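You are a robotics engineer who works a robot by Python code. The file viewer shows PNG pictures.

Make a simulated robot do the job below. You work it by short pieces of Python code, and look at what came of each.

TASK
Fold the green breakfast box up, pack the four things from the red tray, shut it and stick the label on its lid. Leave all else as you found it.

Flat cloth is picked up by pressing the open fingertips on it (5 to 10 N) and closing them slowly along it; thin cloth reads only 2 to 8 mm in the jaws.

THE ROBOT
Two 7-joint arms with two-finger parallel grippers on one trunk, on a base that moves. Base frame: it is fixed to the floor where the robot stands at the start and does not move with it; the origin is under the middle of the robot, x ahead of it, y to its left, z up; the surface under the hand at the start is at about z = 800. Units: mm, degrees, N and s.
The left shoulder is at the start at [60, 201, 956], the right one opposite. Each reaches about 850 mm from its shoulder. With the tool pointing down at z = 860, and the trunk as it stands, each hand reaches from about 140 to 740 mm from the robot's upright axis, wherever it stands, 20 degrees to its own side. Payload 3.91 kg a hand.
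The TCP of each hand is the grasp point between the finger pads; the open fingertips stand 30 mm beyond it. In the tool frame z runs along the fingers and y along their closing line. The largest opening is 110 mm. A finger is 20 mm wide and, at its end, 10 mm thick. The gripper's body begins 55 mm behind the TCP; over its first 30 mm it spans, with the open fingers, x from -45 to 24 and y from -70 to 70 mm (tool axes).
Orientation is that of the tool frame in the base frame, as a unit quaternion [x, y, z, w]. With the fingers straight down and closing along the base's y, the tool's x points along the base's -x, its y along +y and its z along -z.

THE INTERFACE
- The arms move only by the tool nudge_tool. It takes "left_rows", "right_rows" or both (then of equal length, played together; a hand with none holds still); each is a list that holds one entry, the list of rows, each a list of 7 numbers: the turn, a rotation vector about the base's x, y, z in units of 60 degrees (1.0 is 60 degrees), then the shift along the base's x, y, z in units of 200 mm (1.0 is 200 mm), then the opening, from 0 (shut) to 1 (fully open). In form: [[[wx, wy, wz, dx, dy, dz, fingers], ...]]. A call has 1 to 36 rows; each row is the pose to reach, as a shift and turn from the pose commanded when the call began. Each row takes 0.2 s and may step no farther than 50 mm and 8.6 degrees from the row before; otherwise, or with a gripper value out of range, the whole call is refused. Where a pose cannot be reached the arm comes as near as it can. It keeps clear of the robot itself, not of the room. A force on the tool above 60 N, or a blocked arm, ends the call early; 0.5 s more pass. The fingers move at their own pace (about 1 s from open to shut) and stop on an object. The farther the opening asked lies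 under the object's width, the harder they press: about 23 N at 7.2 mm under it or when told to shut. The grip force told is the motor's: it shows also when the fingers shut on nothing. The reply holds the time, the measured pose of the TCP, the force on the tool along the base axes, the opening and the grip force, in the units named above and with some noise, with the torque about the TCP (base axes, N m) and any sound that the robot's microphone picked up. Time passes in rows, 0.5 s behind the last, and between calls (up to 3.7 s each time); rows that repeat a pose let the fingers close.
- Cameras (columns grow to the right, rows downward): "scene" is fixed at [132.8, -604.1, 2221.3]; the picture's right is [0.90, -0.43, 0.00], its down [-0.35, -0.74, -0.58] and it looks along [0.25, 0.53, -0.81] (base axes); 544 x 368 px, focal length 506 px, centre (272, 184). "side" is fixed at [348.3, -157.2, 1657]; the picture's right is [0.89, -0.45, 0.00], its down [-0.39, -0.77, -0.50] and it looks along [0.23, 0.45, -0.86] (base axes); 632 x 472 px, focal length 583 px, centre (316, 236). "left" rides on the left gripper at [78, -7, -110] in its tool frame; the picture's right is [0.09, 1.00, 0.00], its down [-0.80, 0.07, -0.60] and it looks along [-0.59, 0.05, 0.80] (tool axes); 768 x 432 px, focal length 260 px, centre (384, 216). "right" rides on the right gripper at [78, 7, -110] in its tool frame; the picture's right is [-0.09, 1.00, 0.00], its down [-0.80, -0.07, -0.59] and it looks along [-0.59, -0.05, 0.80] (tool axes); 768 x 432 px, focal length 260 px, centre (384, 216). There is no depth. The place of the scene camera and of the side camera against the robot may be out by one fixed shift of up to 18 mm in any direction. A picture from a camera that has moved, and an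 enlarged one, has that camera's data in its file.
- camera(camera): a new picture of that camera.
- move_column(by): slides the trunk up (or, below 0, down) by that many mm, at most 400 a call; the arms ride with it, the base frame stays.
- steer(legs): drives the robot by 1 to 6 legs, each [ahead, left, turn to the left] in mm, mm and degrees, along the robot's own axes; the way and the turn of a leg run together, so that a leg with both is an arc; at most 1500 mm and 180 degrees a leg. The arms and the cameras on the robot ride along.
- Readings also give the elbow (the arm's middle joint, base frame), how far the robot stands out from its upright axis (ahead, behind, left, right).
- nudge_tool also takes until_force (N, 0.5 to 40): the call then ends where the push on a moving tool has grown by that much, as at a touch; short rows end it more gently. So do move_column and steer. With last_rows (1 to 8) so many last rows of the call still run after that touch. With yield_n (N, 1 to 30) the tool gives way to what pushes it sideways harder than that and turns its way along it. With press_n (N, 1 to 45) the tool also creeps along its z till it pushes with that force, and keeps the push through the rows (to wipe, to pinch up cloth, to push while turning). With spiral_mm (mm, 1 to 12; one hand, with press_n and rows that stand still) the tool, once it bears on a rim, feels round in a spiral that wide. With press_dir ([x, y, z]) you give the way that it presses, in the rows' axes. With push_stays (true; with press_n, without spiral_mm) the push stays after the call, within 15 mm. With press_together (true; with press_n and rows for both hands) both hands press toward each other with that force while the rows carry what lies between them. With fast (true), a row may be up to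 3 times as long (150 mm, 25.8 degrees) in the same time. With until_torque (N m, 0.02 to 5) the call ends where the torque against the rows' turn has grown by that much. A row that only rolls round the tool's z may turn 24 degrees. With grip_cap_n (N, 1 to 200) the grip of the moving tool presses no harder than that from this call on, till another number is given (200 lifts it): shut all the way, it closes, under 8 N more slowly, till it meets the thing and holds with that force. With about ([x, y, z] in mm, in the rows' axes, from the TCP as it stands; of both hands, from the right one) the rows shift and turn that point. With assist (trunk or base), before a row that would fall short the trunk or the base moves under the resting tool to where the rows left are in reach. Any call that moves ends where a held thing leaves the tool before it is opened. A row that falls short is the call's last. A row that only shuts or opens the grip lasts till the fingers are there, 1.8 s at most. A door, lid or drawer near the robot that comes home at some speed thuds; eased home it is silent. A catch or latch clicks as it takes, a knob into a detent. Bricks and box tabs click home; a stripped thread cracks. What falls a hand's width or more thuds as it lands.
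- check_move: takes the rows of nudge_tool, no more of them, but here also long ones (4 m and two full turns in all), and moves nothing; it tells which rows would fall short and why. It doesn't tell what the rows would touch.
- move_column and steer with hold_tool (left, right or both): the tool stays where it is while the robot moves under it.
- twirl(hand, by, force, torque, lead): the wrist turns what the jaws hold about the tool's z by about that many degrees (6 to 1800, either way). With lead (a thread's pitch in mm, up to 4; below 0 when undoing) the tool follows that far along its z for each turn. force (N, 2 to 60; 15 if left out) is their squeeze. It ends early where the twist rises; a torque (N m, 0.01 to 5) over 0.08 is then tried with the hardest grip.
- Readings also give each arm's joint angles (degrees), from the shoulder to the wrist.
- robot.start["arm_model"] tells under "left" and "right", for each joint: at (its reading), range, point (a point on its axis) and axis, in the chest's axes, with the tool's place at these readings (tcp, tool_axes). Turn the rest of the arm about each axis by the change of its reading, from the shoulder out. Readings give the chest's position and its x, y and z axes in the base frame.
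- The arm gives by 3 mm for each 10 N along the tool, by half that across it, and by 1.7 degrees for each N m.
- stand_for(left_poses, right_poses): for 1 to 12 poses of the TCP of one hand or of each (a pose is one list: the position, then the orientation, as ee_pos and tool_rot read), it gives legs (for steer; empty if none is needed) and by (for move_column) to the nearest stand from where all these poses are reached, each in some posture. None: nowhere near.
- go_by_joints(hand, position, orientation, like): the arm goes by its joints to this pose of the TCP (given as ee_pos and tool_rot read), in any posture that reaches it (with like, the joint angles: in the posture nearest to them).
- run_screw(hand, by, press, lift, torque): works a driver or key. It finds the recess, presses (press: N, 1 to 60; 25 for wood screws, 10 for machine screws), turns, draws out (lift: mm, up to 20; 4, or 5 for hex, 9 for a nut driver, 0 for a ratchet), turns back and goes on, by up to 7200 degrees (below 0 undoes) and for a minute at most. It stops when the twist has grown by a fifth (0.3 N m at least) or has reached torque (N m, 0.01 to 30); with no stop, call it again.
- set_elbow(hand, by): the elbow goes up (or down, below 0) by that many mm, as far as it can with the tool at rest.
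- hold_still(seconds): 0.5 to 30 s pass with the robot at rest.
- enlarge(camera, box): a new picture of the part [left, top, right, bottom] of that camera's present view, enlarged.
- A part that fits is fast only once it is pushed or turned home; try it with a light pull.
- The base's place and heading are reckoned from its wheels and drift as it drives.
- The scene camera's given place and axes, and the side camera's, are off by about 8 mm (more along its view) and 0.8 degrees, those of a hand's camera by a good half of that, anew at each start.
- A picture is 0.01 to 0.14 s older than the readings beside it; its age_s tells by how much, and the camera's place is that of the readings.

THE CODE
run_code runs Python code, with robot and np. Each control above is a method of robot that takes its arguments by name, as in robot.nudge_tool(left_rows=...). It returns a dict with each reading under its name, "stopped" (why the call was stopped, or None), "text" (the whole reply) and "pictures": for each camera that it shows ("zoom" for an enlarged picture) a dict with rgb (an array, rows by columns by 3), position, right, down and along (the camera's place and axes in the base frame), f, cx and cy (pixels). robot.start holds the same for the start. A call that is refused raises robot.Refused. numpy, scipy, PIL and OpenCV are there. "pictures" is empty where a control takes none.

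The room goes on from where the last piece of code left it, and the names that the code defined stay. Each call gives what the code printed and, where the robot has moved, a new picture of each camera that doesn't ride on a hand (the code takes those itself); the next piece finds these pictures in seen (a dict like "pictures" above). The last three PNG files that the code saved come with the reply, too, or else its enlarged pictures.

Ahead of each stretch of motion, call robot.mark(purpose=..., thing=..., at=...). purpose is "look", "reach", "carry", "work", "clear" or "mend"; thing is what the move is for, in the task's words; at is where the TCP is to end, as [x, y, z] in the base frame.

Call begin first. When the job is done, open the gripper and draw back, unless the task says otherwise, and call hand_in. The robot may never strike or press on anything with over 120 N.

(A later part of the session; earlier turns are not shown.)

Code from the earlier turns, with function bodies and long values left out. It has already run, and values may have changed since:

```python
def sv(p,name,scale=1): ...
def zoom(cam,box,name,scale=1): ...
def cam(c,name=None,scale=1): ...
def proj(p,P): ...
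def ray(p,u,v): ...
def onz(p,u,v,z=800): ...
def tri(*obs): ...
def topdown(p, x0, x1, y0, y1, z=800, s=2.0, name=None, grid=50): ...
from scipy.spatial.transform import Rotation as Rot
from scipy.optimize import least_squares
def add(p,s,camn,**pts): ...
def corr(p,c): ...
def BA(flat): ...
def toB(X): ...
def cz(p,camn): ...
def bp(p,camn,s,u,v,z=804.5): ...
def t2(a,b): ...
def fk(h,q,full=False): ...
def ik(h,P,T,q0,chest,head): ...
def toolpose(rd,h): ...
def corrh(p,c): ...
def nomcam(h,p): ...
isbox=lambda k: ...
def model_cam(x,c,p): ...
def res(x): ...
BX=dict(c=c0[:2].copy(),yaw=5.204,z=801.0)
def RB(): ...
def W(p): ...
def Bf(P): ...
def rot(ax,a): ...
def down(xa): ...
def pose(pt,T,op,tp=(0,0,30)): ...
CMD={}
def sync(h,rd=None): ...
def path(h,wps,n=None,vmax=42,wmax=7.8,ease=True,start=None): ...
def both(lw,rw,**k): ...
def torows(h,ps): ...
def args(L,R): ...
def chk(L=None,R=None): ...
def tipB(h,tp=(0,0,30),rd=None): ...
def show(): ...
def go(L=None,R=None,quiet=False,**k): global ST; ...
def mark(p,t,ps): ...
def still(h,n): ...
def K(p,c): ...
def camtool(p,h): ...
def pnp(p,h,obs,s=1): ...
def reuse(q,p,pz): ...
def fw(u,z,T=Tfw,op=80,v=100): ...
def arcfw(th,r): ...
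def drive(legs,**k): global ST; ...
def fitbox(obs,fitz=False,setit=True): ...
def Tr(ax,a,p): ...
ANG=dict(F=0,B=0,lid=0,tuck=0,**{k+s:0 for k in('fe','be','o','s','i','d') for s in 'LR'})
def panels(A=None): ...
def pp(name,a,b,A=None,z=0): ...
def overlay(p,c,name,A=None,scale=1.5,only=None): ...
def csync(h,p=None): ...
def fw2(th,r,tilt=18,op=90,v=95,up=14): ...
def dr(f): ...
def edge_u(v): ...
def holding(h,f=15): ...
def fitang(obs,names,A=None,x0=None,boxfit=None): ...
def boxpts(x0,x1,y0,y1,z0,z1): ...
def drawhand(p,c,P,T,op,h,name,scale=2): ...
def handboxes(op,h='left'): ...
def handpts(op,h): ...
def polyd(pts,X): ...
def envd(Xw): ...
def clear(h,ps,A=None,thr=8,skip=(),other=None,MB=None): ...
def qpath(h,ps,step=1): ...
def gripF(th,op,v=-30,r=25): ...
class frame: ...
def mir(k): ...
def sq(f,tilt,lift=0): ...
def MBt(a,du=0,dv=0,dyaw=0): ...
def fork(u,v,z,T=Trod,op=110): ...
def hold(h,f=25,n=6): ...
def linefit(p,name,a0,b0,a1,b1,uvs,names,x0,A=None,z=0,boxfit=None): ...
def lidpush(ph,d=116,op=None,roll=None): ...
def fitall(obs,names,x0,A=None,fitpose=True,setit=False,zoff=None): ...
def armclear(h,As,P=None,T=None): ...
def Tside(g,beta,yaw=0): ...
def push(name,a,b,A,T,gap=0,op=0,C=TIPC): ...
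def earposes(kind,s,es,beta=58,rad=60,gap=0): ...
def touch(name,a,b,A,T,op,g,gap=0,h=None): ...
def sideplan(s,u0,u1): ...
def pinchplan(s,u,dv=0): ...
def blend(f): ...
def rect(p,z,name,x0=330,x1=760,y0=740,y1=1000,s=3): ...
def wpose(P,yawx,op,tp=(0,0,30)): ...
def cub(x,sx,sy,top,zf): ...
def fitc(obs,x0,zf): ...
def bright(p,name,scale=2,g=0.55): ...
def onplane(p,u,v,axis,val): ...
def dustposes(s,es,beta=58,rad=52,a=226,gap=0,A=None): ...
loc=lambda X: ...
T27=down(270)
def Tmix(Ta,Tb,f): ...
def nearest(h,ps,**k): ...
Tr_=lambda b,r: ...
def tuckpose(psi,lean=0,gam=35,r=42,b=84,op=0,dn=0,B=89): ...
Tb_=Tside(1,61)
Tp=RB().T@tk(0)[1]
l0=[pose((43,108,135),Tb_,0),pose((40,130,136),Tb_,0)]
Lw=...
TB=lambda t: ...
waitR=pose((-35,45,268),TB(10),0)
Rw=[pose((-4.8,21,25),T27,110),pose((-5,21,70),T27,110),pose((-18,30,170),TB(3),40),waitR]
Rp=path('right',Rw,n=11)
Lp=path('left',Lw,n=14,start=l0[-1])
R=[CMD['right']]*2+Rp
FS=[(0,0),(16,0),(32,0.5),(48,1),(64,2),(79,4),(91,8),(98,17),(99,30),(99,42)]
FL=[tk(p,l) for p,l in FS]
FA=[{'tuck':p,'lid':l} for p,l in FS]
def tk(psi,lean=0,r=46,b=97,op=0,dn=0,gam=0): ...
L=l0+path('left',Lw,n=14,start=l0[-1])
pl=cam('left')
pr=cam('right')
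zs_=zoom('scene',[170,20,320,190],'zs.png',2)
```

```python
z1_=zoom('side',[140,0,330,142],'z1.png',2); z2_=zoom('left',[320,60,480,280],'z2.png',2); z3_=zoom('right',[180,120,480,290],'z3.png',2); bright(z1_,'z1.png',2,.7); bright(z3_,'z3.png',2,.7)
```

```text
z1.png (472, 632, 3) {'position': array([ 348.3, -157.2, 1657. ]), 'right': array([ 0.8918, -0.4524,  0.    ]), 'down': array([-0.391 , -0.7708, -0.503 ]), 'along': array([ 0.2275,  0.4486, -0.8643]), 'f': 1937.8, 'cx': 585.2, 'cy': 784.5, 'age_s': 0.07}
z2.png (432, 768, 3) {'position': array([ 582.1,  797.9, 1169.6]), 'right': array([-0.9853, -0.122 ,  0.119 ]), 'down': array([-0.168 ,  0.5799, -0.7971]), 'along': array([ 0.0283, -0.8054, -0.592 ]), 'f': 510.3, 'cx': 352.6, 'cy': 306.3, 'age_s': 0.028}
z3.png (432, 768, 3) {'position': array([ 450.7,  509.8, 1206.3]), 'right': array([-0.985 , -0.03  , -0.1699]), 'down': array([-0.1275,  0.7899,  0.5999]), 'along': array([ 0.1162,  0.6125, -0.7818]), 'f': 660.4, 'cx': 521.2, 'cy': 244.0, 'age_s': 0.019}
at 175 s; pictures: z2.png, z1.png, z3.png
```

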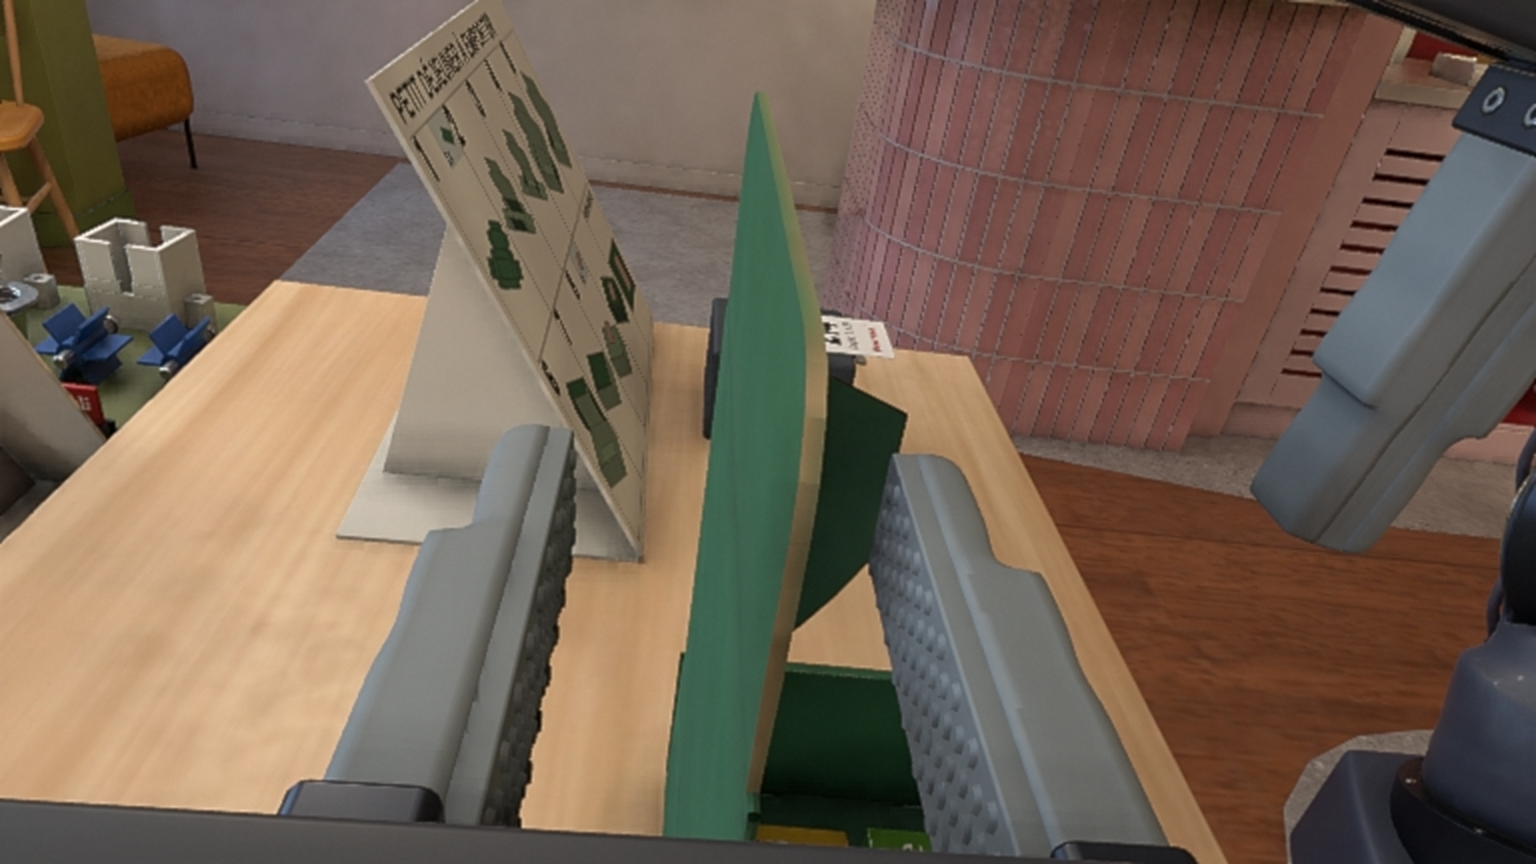

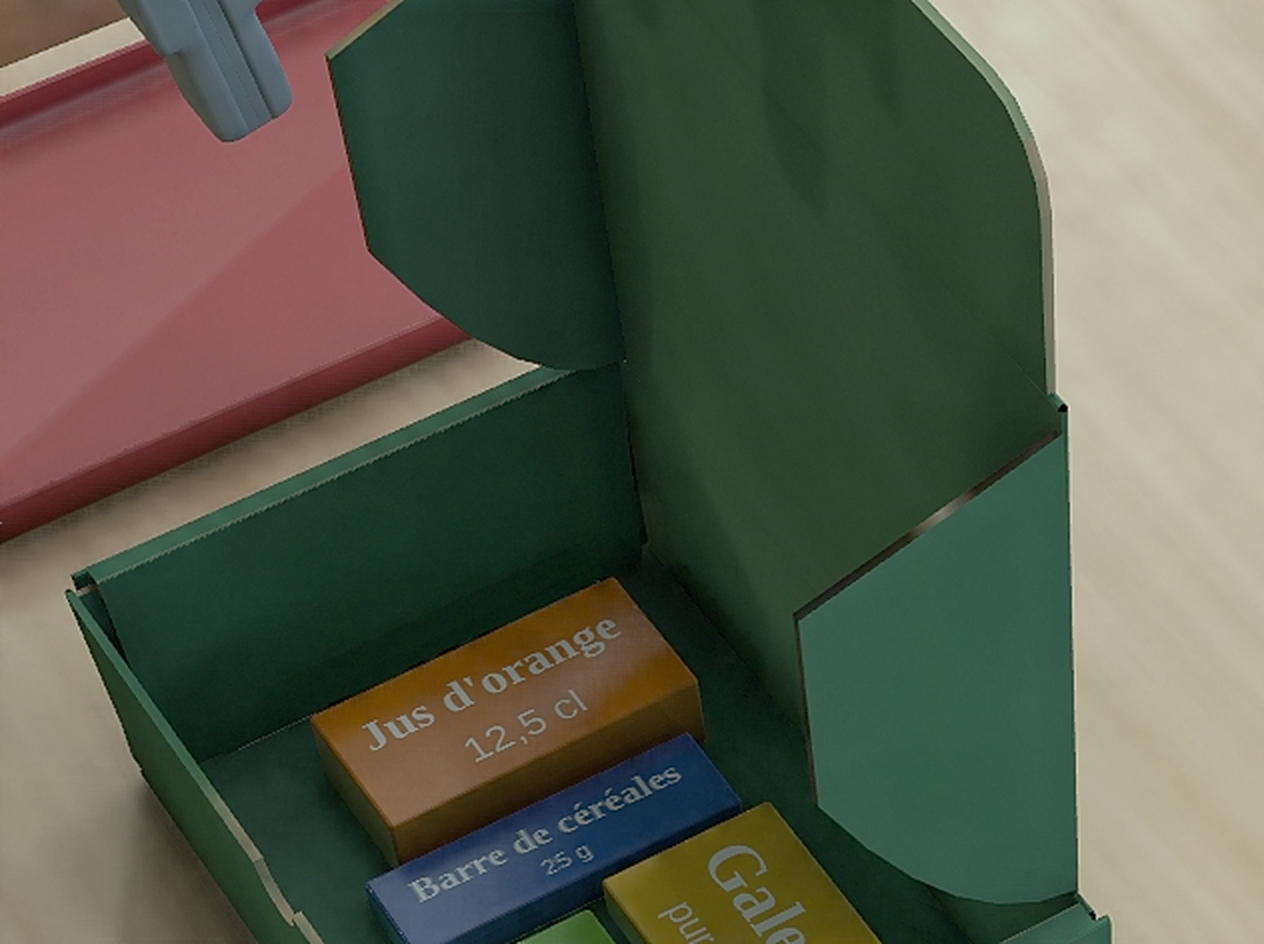

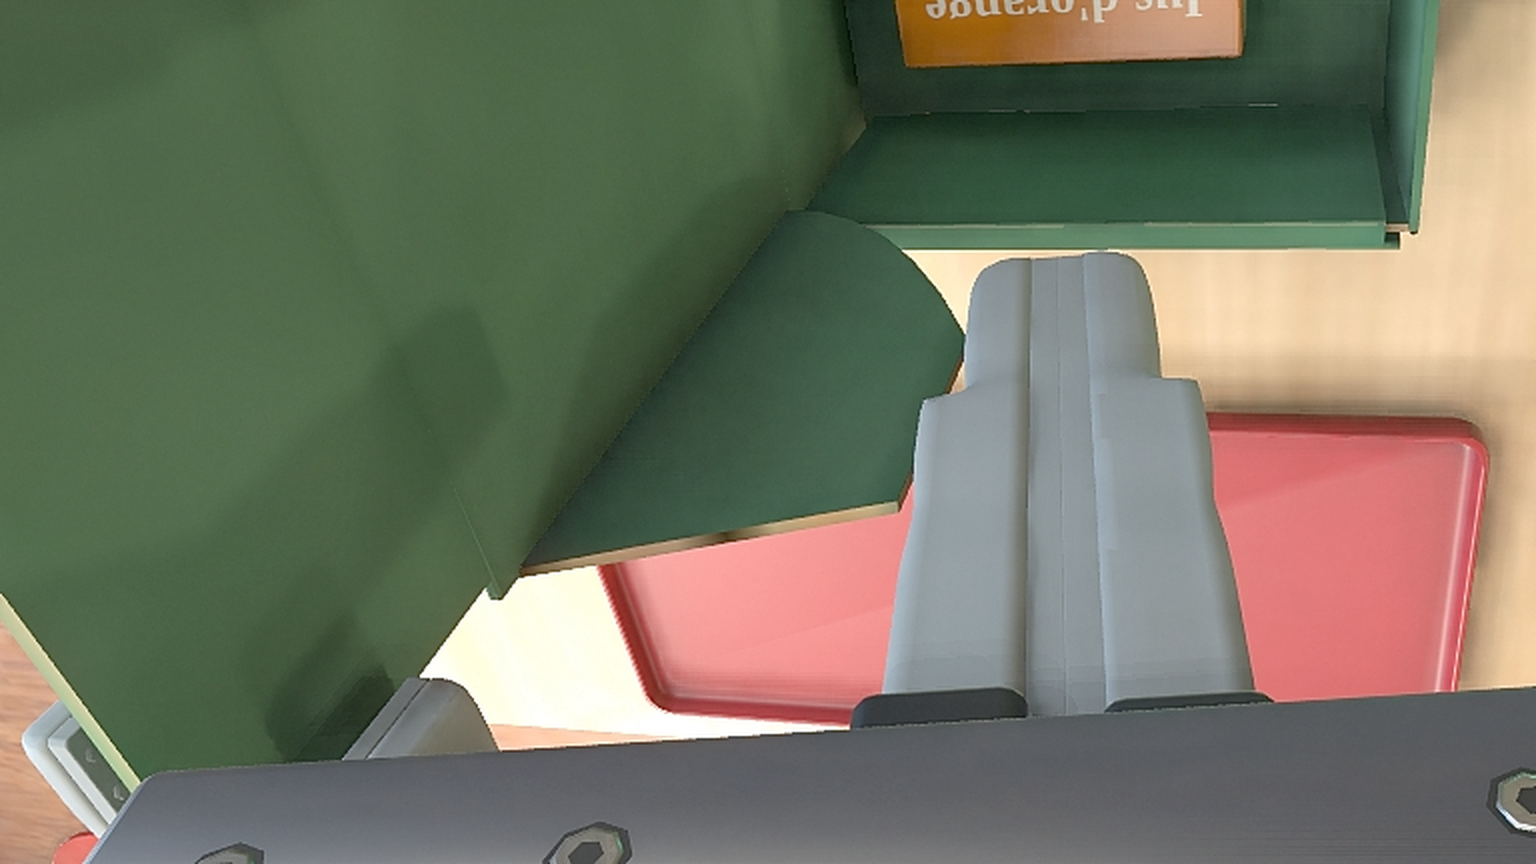

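```python
k1=K(z1_,'side');k2=K(z2_,'left');k3=K(z3_,'right'); kc=K(zs_,'scene')
h=lambda *a:[x/2 for x in a]
ob=[(k1,'lid',326.7,-118,*h(1064,407),-1.3),(k1,'dR',295,-185.5,*h(795,616),-1.3),(k1,'dR',234,-185.5,*h(814,803),-1.3),(k1,'dL',295,185.5,*h(327,57),-1.3),(k1,'dL',234,185.5,*h(368,249),-1.3),
(k1,'F',-161.7,125.3,*h(69,593),-1.3),(k1,'sL',-81,212.5,*h(92,585),-1.3),(k1,'lid',164.3,-118,*h(1076,895),-1.3),(k1,'lid',164.3,118,*h(625,362),0),
(k3,'dL',295,185.5,*h(898,507),-1.3),(k3,'lid',326.7,118,*h(497,597),-1.3),(k3,'F',-161.7,125.3,*h(1414,233),-1.3),(k3,'lid',164.3,118,*h(787,210),0),(k3,'dL',320,118,*h(522,572),-1.3),
(k2,'dR',295,-185.5,*h(907,413),-1.3),(k2,'lid',326.7,118,*h(755,818),-1.3),
(kc,'base',-85,-129.3,*h(499,683),-2.6),(kc,'base',85,-129.3,*h(676,596),-2.6)]
x=fitall(ob,['B','lid','dL','dR','F'],[89,1,89,95,86],{'oL':90,'sL':90,'iL':90})
for nm,a,b in[('lid corner L',(k3,*h(497,597)),(k2,*h(755,818))),('dL corner',(k3,*h(898,507)),(k1,*h(327,57))),('F corner',(k3,*h(1414,233)),(k1,*h(69,593))),('hinge L',(k3,*h(787,210)),(k1,*h(625,362)))]:
    X,e=tri(a,b); print(nm,Bf(X).round(1),e)
P_,T_=camtool(z2_,'left'); print('tip',Bf(P_+T_@[0,0,30]).round(1),'cmd',Bf(CMD['left'][0]+CMD['left'][1]@[0,0,30]).round(1))
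print('lid corner via left cam on v=118',onplane(k2,*h(755,818),1,118).round(1),' tuck edge',[onplane(k2,*h(*p),1,113).round(1) for p in[(757,792),(806,490)]])
print('finger corners',[onplane(k2,*h(*p),1,Bf(P_+T_@[0,0,30])[1]).round(1) for p in[(573,430),(893,454)]])
```

```text
pose [510.6 549.2   7.3] {'B': 90.8, 'lid': -0.8, 'dL': 89.0, 'dR': 96.2, 'F': 87.2} res [-2.6, 3.6, -0.4, 2.0, 0.8, 0.1, -2.3, -1.2, -0.9, 0.2, -1.1, -0.1, 0.9, 1.4, -0.6, -0.6, -2.5, -1.5, -1.2, -1.7, 0.3, -2.7, -1.0, -4.3, 0.9, -0.1, -3.4, -2.0, -3.9, 6.1, -1.9, 7.9, -0.6, 1.7, -0.1, 1.3]
lid corner L [ 80.4 116.4 241. ] [array([-1.7, -0.3]), array([1.4, 1.2])]
dL corner [ 15.9 123.2 201.5] [array([-1.2,  0.1]), array([-0.9,  0.5])]
F corner [-89.5 126.5  71.3] [array([-1.8, -1.2]), array([-2.2, -0.3])]
hinge L [ 81.7 118.8  73.1] [array([ 0., -0.]), array([-0.1, -0. ])]
tip [ 91.   97.1 287.8] cmd [ 91.6  97.  287.3]
lid corner via left cam on v=118 [ 81.2 118.  243.2]  tuck edge [array([ 80.8, 113. , 243.8]), array([ 82.8, 113. , 299. ])]
finger corners [array([114.3,  97.1, 295.8]), array([ 68.8,  97.1, 297.6])]
at 175 s; pictures: none, as the robot has not moved
```

```python
BX.update(c=np.array([510.8,549.6]),yaw=7.2); ANG.update(B=90.8,lid=-0.8,dL=89,dR=96,F=87,oL=90,sL=90,iL=90)
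def tk(psi,lean=0,r=46,b=97.5,op=0,dn=0,gam=0): return tuckpose(psi,lean-0.8,gam,r,b,op,dn,B=90.8)
p0=tk(0); print(Bf(p0[0]+p0[1]@[0,0,30]).round(1))
L=[(p0[0],p0[1],0)]*4
FS=[(5,0),(13,0),(21,0),(29,0),(37,0),(45,0),(53,0),(61,.2),(69,.5),(76.5,1),(84,1.6),(90,3),(95,5),(98,8)]
L+=[tk(p,l,dn=0.5*p/98) for p,l in FS]
mark('work','tuck flap of the lid: fold it',L[-1])
go(L+[L[-1]])
pl=cam('left'); overlay(pl,'left','l.png',{'tuck':98,'lid':7.2},only=['lid','tuck','dR','dL','sL','sR','F'],scale=1.5)
pr=cam('right','r.png',1.5)
z1_=zoom('side',[130,0,370,215],'z1.png',2); overlay(z1_,'side','z1.png',{'tuck':98,'lid':7.2},only=['lid','tuck','dR','dL','sL','sR','F'],scale=2)
```

```text
[ 82.9  97.5 287.4]
stopped: None | ["left joints allow a turn about the tool's z of: [210.0, -220.0]"]
left tipB [ 16.3  97.7 227.7] err [0.1 0.2 1.2] [0.3 0.5 0.4] F [0.9 0.4 1.1] M [0.06 0.25 0.09] op 2.0 23.1 q [49.9, 40.6, 56.5, 98.5, 41.7, 63.9, -37.7]
right tipB [-34.6  45.6 265. ] err [-0.4 -0.5 -2.9] [0.1 0.3 0. ] F [ 0.1  1.1 -0.4] M [ 0.01 -0.02  0.01] op 0.2 17.9 q [-23.5, 29.9, 36.6, 74.1, -36.3, 93.4, -31.9]
z1.png (472, 632, 3) {'position': array([ 348.3, -157.2, 1657. ]), 'right': array([ 0.8918, -0.4524,  0.    ]), 'down': array([-0.391 , -0.7708, -0.503 ]), 'along': array([ 0.2275,  0.4486, -0.8643]), 'f': 1279.8, 'cx': 460.9, 'cy': 518.1, 'age_s': 0.071}
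at 179 s; pictures: scene, side, l.png, r.png, z1.png
```

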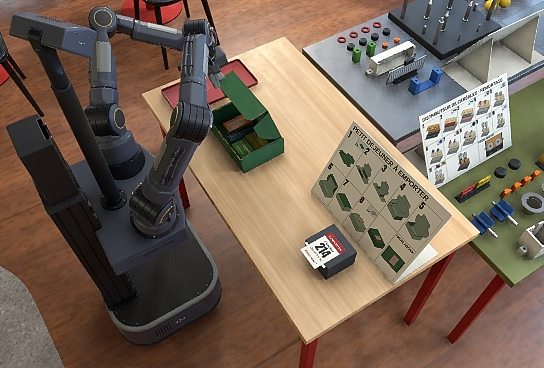

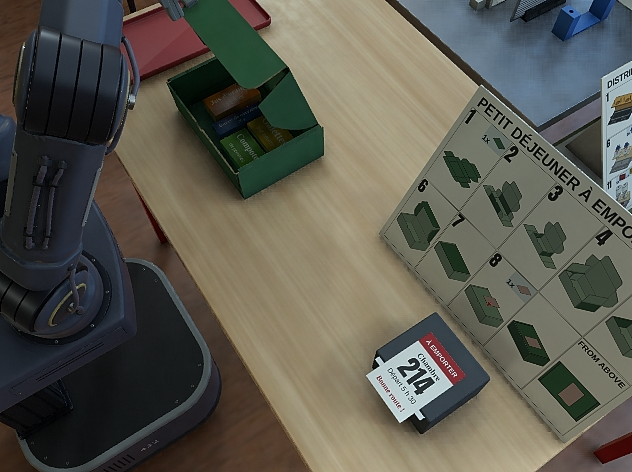

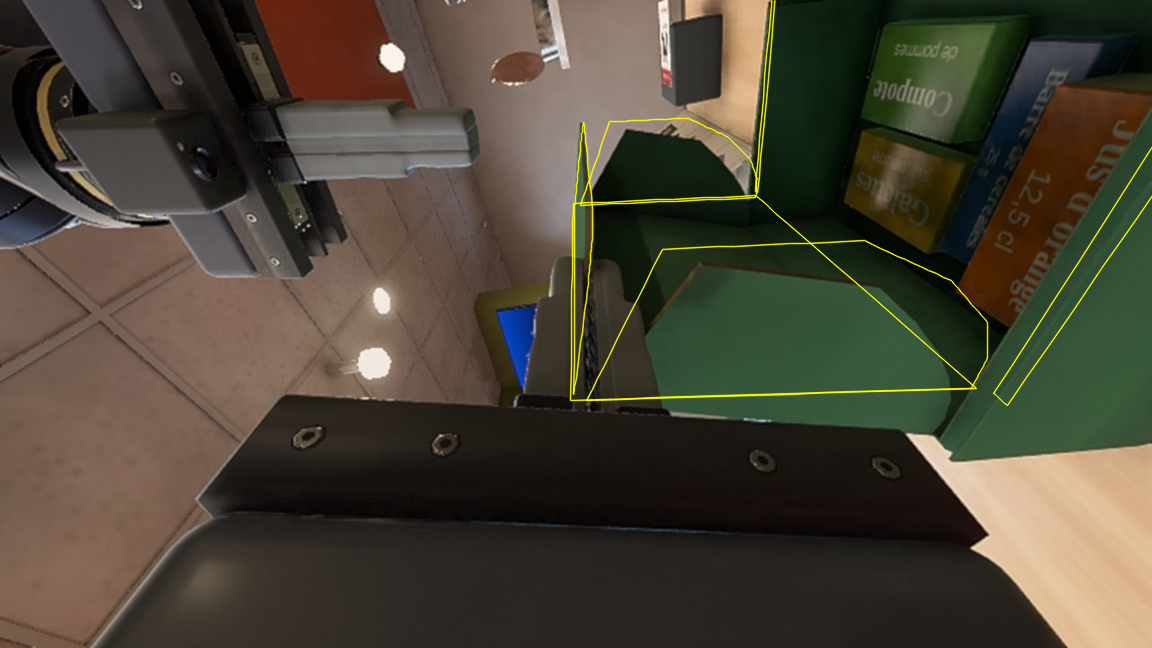

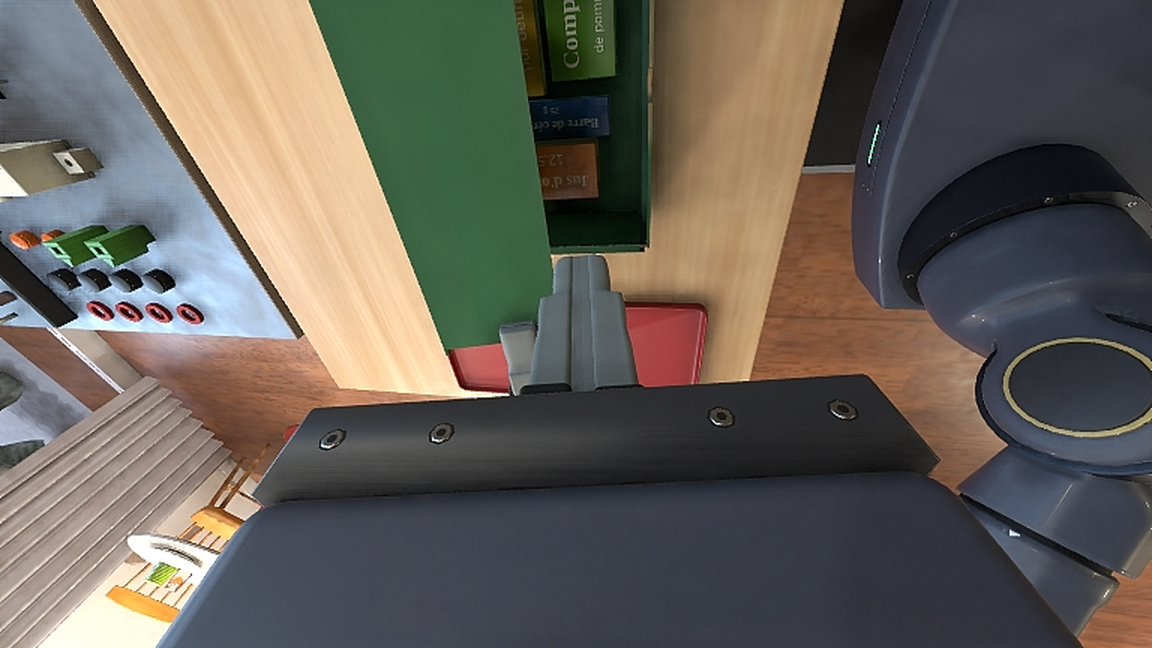

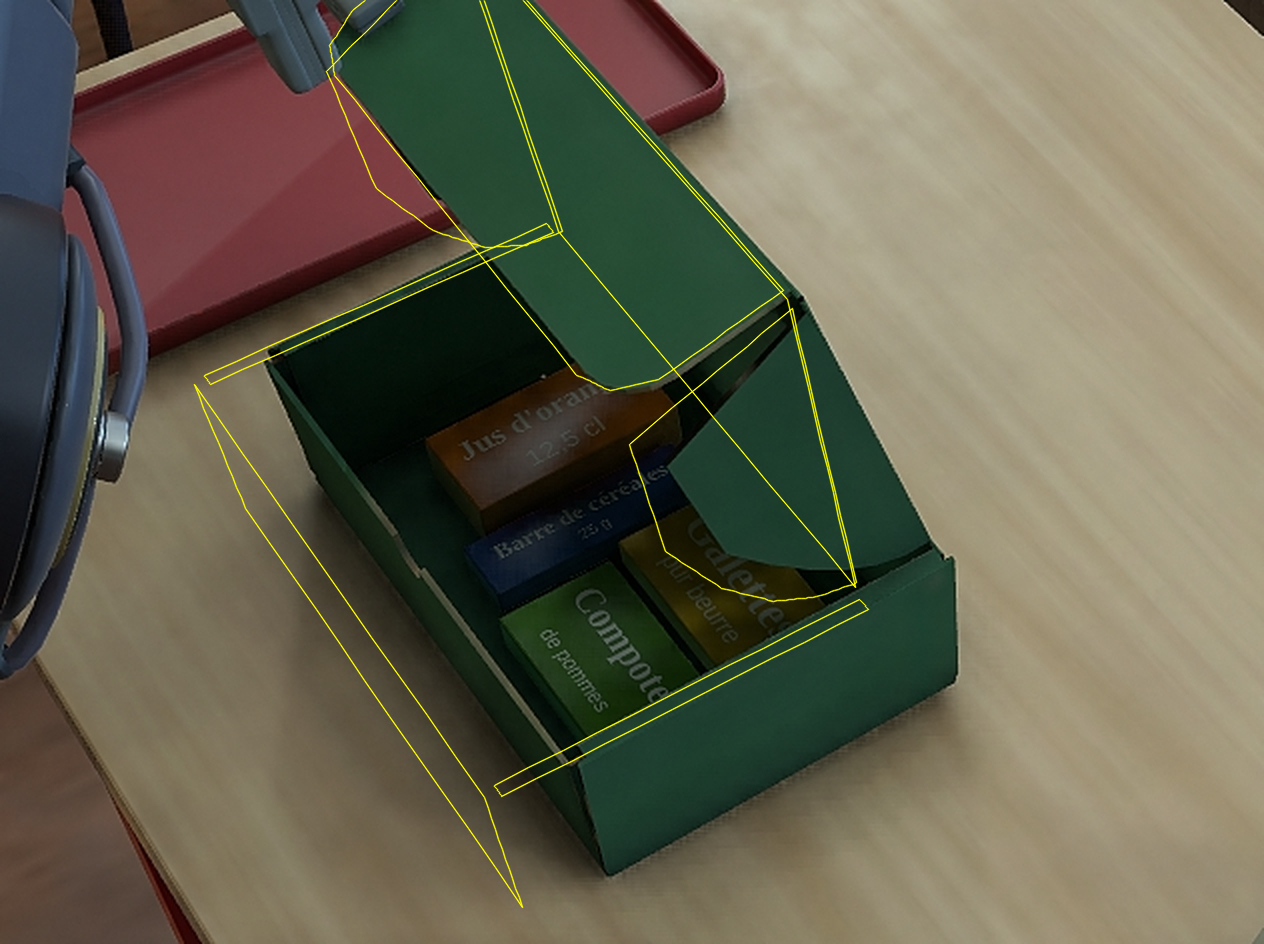

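```python
sv(z1_,'z1.png',2); bright(z1_,'z1.png',2,.7)
z2_=zoom('left',[340,40,740,330],'z2.png',2); bright(z2_,'z2.png',2,.7)
z3_=zoom('right',[240,40,500,260],'z3.png',2); bright(z3_,'z3.png',2,.7)
print(robot.camera(camera='left')['text'])
```

```text
z2.png (432, 768, 3) {'position': array([ 419.7,  777.1, 1016.1]), 'right': array([ 0.1795,  0.0301, -0.9833]), 'down': array([0.7067, 0.6914, 0.1502]), 'along': array([ 0.6843, -0.7219,  0.1029]), 'f': 387.1, 'cx': 196.0, 'cy': 262.2, 'age_s': 0.03}
z3.png (432, 768, 3) {'position': array([ 450.6,  510. , 1206.3]), 'right': array([-0.985 , -0.03  , -0.1698]), 'down': array([-0.1275,  0.7899,  0.5998]), 'along': array([ 0.1161,  0.6125, -0.7819]), 'f': 510.3, 'cx': 411.5, 'cy': 345.6, 'age_s': 0.021}
taken
at 179 s; pictures: z1.png, z2.png, z3.png
```

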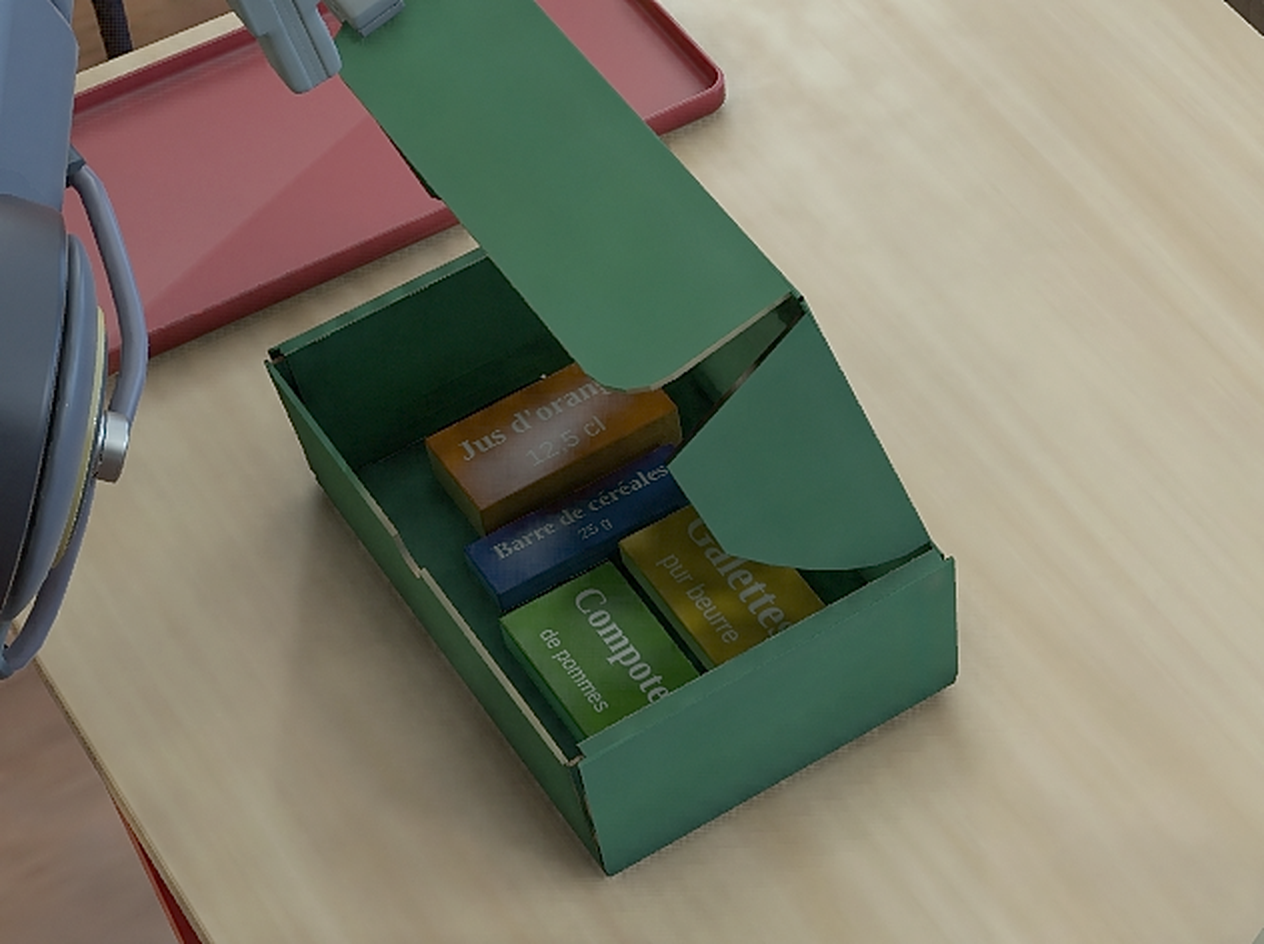

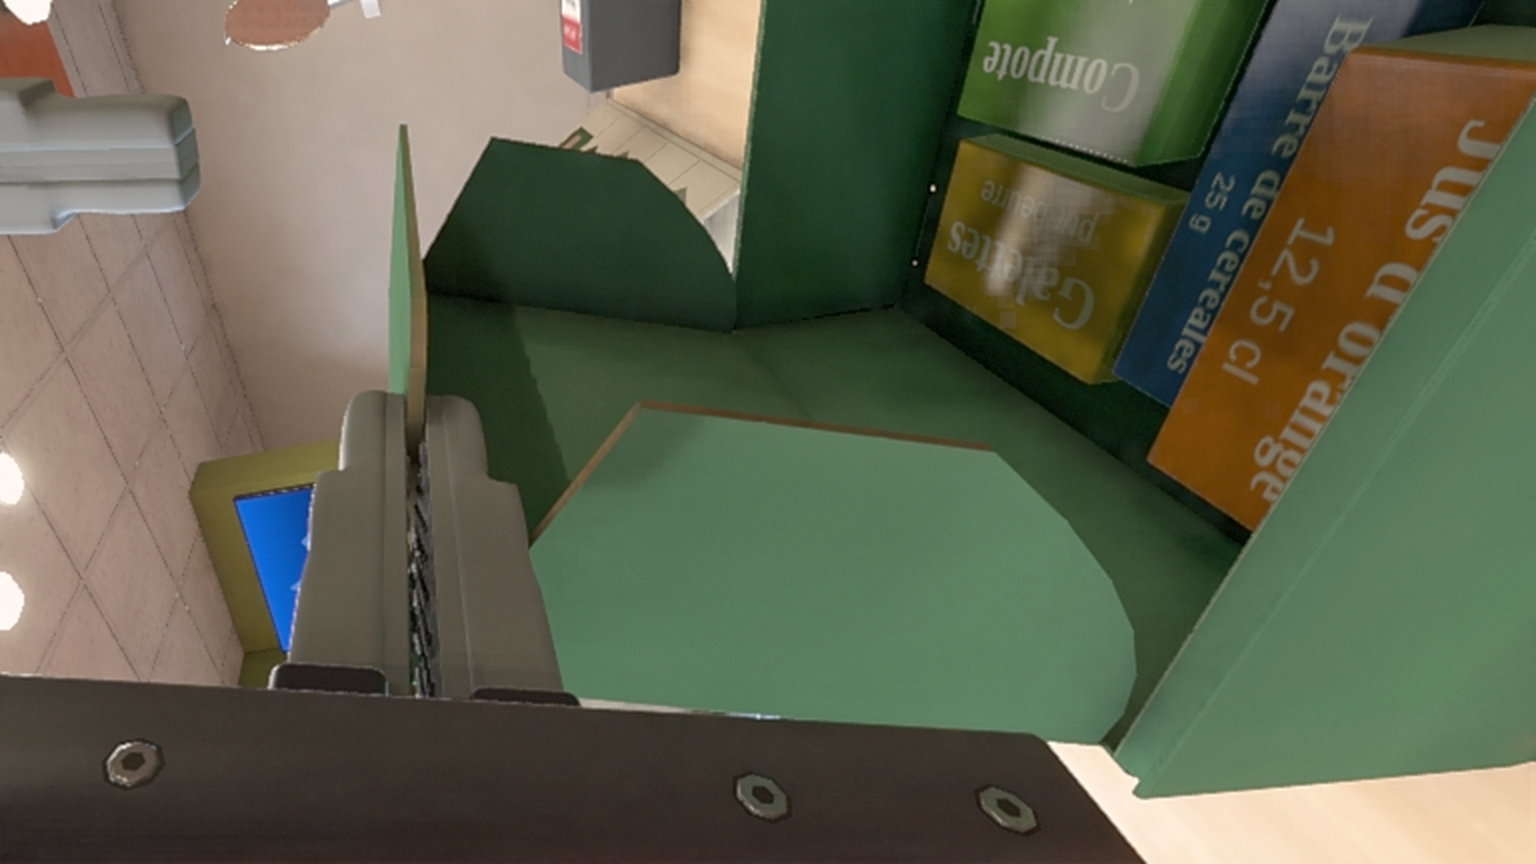

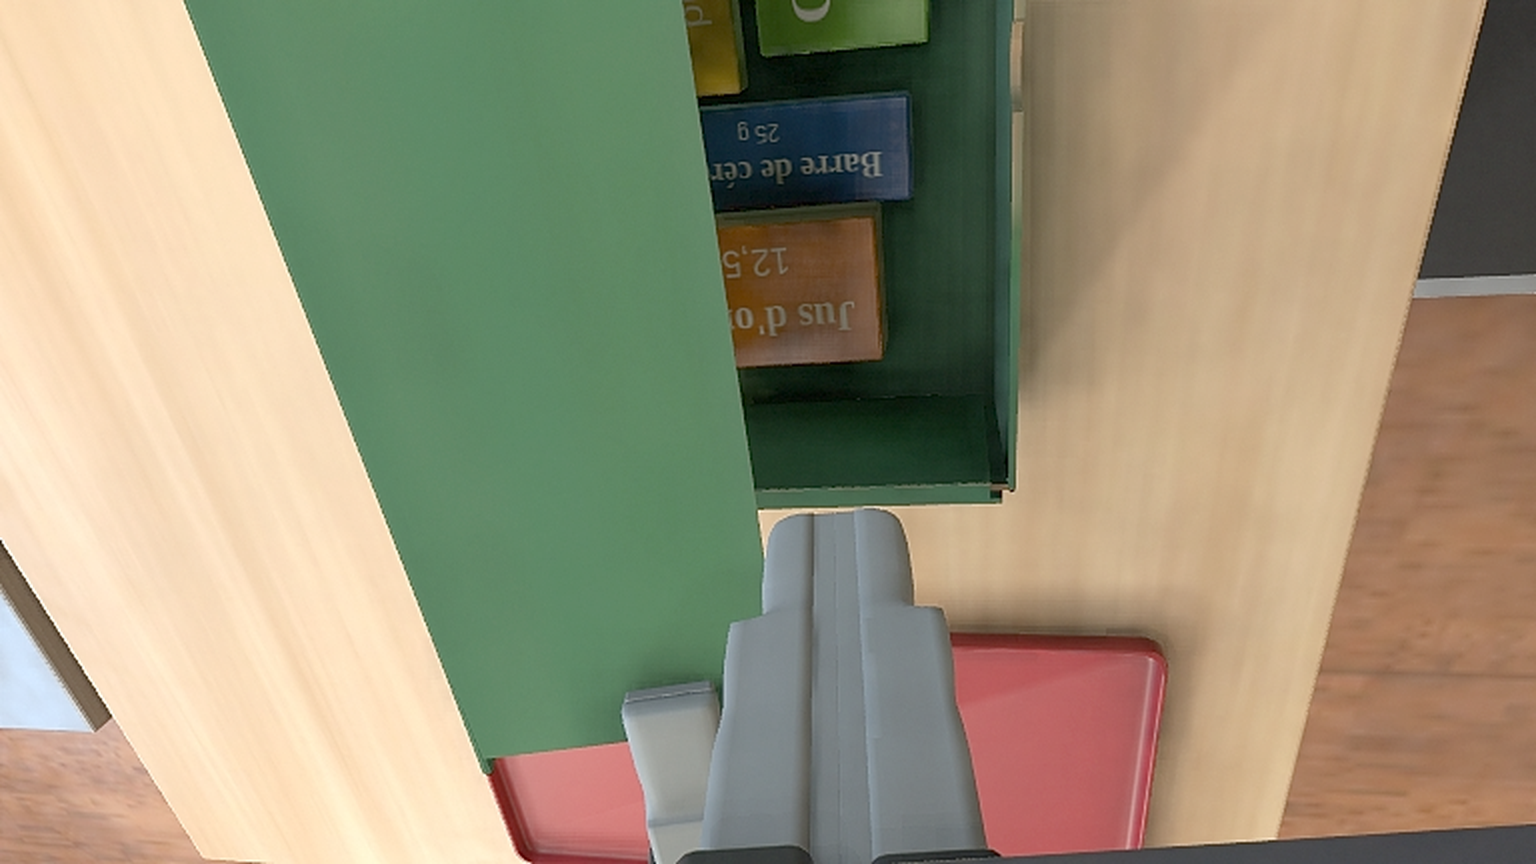

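```python
k1=K(z1_,'side');k2=K(z2_,'left');k3=K(z3_,'right')
ob=[(k1,'lid',326.7,-118,*h(802,299),-1.3),(k1,'dR',295,-185.5,*h(669,464),-1.3),(k1,'dR',234,-185.5,*h(731,554),-1.3),
(k1,'F',-161.7,125.3,*h(267,362),-1.3),(k1,'F',-161.7,-125.3,*h(571,764),-1.3),(k1,'lid',164.3,-118,*h(932,543),-1.3),(k1,'base',-85,-129.3,*h(609,877),-2.6),(k1,'base',85,-129.3,*h(958,682),-2.6),
(k1,'tuck',398.5,-90,*h(582,378),-1.3),
(k3,'lid',326.7,118,*h(488,771),-1.3),(k3,'F',-161.7,125.3,*h(1013,489),-1.3),
(k2,'dR',295,-185.5,*h(492,137),-1.3),(k2,'dL',295,185.5,*h(640,404),-1.3),(k2,'dL',234,185.5,*h(994,449),-1.3),(k2,'tuck',398.5,-95,*h(403,125),-1.3),(k2,'lid',164.3,-118,*h(733,331),0),(k2,'oL',85,206.5,*h(1138,795),-2.6)]
x=fitall(ob,['B','lid','tuck','dL','dR','F'],[91,19,86,89,95,87])
Pl_,Tl_=camtool(z2_,'left')
xs=x.copy()
with frame(c=x[:2],yaw=x[2]):
    A_=dict(zip(['B','lid','tuck','dL','dR','F'],x[3:])); M=panels(A_)['tuck'][0]
    print('tip in tuck coords',(np.linalg.inv(M)@np.r_[Bf(Pl_+Tl_@[0,0,30]),1]).round(1), 'axes',(M[:3,:3].T@RB().T@Tl_).round(3))
```

```text
pose [548.6 552.7   7.1] {'B': 96.4, 'lid': 10.2, 'tuck': 82.7, 'dL': 97.0, 'dR': 96.2, 'F': 83.7} res [3.7, 6.5, 0.3, 2.4, -3.6, 2.7, 0.6, -0.6, -4.0, 1.5, -3.7, 9.1, -0.5, 2.4, 0.6, 7.3, 3.4, -3.4, -6.9, -11.0, -3.2, -2.2, 6.7, 5.6, 8.9, 0.7, -1.5, -5.4, 1.6, 3.5, 8.4, -0.8, 14.3, 8.0]
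tip in tuck coords [378.1  99.   -1.2   1. ] axes [[ 0.994 -0.11  -0.005]
 [-0.004  0.008 -1.   ]
 [ 0.11   0.994  0.007]]
at 179 s; pictures: none, as the robot has not moved
```

```python
def fittilt(obs,names,x0,A=None,pri={}):
    A=dict(A or {}); zc=BX['z']-2.7
    def f(x):
        A.update(dict(zip(names,x[4:]))); R=rot('z',x[2]); o=np.array([x[0],x[1],zc]); pn=panels(A); Mt=Tr('y',-x[3],(-85,0,-2.6))
        r=[(proj(o_[0],R@(Mt@pn[o_[1]][0]@np.array([o_[2],o_[3],o_[6],1.]))[:3]+o)-o_[4:6]) for o_ in obs]
        return np.concatenate(r+[[w*(A[k]-v) for k,(v,w) in pri.items()]])
    s=least_squares(f,[*BX['c'],BX['yaw'],0]+list(x0)); print('pose',s.x[:3].round(1),'tilt',s.x[3].round(1),dict(zip(names,s.x[4:].round(1).tolist())),'res',s.fun.round(1).tolist()); return s.x
names=['B','lid','tuck','dL','dR','F']
x=fittilt(ob,names,[91,19,86,89,95,87])
with frame(c=x[:2],yaw=x[2]):
    A_=dict(zip(names,x[4:])); M=Tr('y',-x[3],(-85,0,-2.6))@panels(A_)['tuck'][0]
    print('tip in tuck coords',(np.linalg.inv(M)@np.r_[Bf(Pl_+Tl_@[0,0,30]),1]).round(1), 'axes',(M[:3,:3].T@RB().T@Tl_).round(3))
```

```text
pose [547.1 552.3   7.9] tilt 3.0 {'B': 92.2, 'lid': 13.5, 'tuck': 86.4, 'dL': 89.3, 'dR': 93.4, 'F': 88.3} res [-1.7, 0.6, -0.6, 2.0, -2.1, 0.7, 0.0, 0.7, -0.6, 1.2, -2.7, -0.0, 0.5, 3.4, -0.0, 0.1, 0.4, -1.3, 0.1, -0.2, -1.5, -3.9, -0.7, 2.7, 0.0, -0.0, -0.8, 1.0, 0.8, -0.4, -1.2, 2.7, 1.1, 1.8]
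tip in tuck coords [373.2  99.5   2.4   1. ] axes [[ 1.    -0.01   0.009]
 [ 0.009  0.004 -1.   ]
 [ 0.01   1.     0.004]]
at 179 s; pictures: none, as the robot has not moved
```

```python
xT=x.copy(); BX.update(c=xT[:2].copy(),yaw=xT[2]); ANG.update(B=92,lid=13.7,tuck=86.4,dL=89,dR=95,F=87.5)
def Mw(phi,psi,tilt=0,rad=0):
    M=Tr('y',-tilt,(-85,0,-2.6))@panels({'lid':phi-2,'tuck':psi})['tuck'][0]
    M=M.copy(); M[:3,3]-=rad*np.array([-np.sin(np.radians(phi)),0,np.cos(np.radians(phi))])
    G=np.eye(4); G[:3,:3]=RB(); G[:3,3]=W([0,0,-2.7]); return G@M
Hc=np.eye(4); Hc[:3,:3]=CMD['left'][1]; Hc[:3,3]=CMD['left'][0]
Hrel=np.linalg.inv(Mw(15.7,86.4,3))@Hc
def held(phi,psi,tilt=0,rad=0,op=0,off=(0,0,0)):
    O=np.eye(4); O[:3,3]=off; H=Mw(phi,psi,tilt,rad)@O@Hrel; return (H[:3,3],H[:3,:3],op)
SS=[(18,88,1.8,0),(22,91,0.5,0),(27,94,0,0.3),(32,96.5,0,0.6),(37.5,98,0,0.8),(42.5,98.5,0,0.8),(45,98.5,0,0.8)]
L=[held(*s) for s in SS]
def lidB(phi,R1,v=52,gap=0,T=None): return push('lid',164.3+R1,v,{'lid':phi-2},T27 if T is None else T,gap)
bt=lidB(45,90,gap=1.0); print('B tip',Bf(bt[0]+bt[1]@[0,0,30]).round(1))
R=path('right',[pose((-30,48,272),TB(7),0),pose((18,51,232),TB(2),0),lidB(45,90,gap=1.0)[:1]+(RB()@T27,0)],n=9)
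AL=[{'lid':s[0]-2+s[2],'tuck':s[1]} for s in SS]; AL+=[AL[-1]]*2; L+=[L[-1]]*2
nearest('right',R,A=AL,thr=30,other=L); nearest('left',L,A=AL,thr=12,skip=('tuck',))
for ps,hh in((L,'left'),(R,'right')):
    q=[CMD[hh]]+ps; print(max(np.degrees(Rot.from_matrix(b[1]@a[1].T).magnitude()) for a,b in zip(q,q[1:])),max(np.linalg.norm(b[0]-a[0]) for a,b in zip(q,q[1:])))
for a,b in zip(L,R): print(Bf(a[0]+a[1]@[0,0,30]).round(0),Bf(b[0]+b[1]@[0,0,30]).round(0))
print(robot.check_move(**args(L,R))['text'])
```

```text
B tip [ 23.2  52.  148.2]
right near: {'tip+/lid': (0.0, 8), 'tip+/tuck': (29.7, 3), 'tip-/lid': (6.7, 8), 'fin+/lid': (14.4, 8), 'fin-/lid': (24.3, 8)}
left near: {'fin+/dL': (4.4, 4), 'tip+/dL': (1.5, 5), 'tip-/dL': (11.3, 5)}
7.500000000000001 15.821241359540796
1.8772987310135594 27.913447276643982
[-20. 100. 220.] [-55.  48. 271.]
[-23. 100. 209.] [-32.  48. 272.]
[-31. 100. 197.] [-10.  49. 265.]
[-40. 100. 185.] [ 10.  50. 247.]
[-49. 100. 172.] [ 19.  51. 228.]
[-56. 100. 160.] [ 21.  52. 207.]
[-60. 100. 154.] [ 23.  52. 183.]
[-60. 100. 154.] [ 23.  52. 161.]
[-60. 100. 154.] [ 23.  52. 148.]
every row is in reach
at 179 s; pictures: scene, side
```

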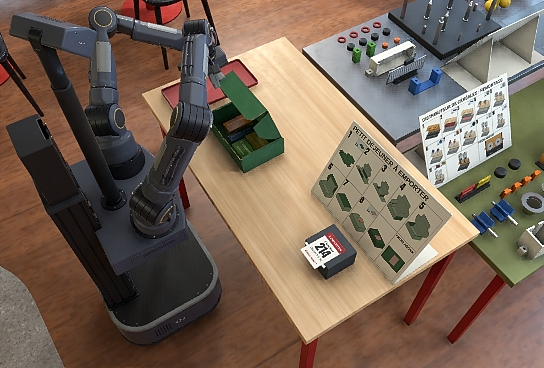

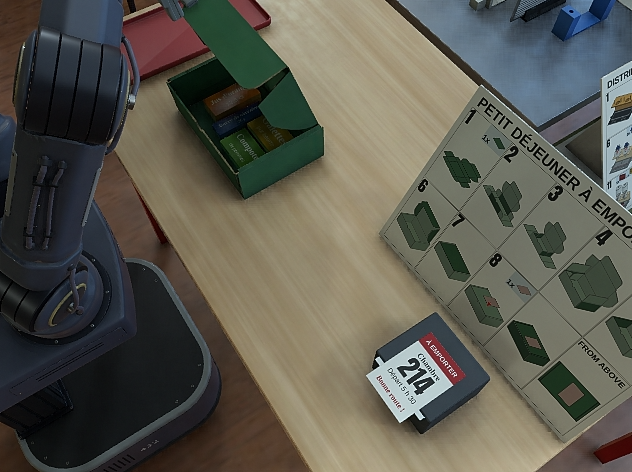

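```python
csync('right')
R=path('right',[pose((-30,48,270),TB(7),0),pose((18,51,232),TB(2),0),bt],n=9)
mark('work','lid of the box: tip it half shut by its tuck flap',L[-1])
go(L+[L[-1]],R+[R[-1]])
A_={'lid':43,'tuck':98.5}
z0=BX['z']; BX['z']=z0-2.7
pl=cam('left'); overlay(pl,'left','l.png',A_,only=['lid','tuck','dR','dL','sL','sR','F'],scale=1.5)
pr=cam('right'); overlay(pr,'right','r.png',A_,only=['lid','tuck','dR','dL','sL','sR','F'],scale=1.5)
z1_=zoom('side',[150,0,390,215],'z1.png',2); overlay(z1_,'side','z1.png',A_,only=['base','lid','tuck','dR','dL','sL','sR','F'],scale=2)
BX['z']=z0
```

```text
stopped: None | ["left joints allow a turn about the tool's z of: [170.0, -280.0]", "right joints allow a turn about the tool's z of: [260.0, -140.0]"]
left tipB [-61.8 101.  153.9] err [-2.1  1.4 -0.2] [-0.2 -0.   0.2] F [-0.7 -0.5  2.3] M [ 0.01  0.05 -0.06] op 2.3 22.8 q [60.1, 51.0, 62.5, 109.1, 31.6, 55.2, -81.4]
right tipB [ 22.2  50.7 147.6] err [-1.1 -1.3 -0.6] [ 0.1 -0.1  0.3] F [-0.7 -0.9 -0.5] M [ 0.    0.01 -0.02] op 0.2 17.4 q [-17.9, 48.6, 31.5, 63.2, -37.7, 89.0, -42.3]
z1.png (472, 632, 3) {'position': array([ 348.3, -157.2, 1657. ]), 'right': array([ 0.8918, -0.4524,  0.    ]), 'down': array([-0.391 , -0.7708, -0.503 ]), 'along': array([ 0.2275,  0.4486, -0.8643]), 'f': 1279.8, 'cx': 417.0, 'cy': 518.1, 'age_s': 0.072}
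at 181 s; pictures: scene, side, l.png, r.png, z1.png
```

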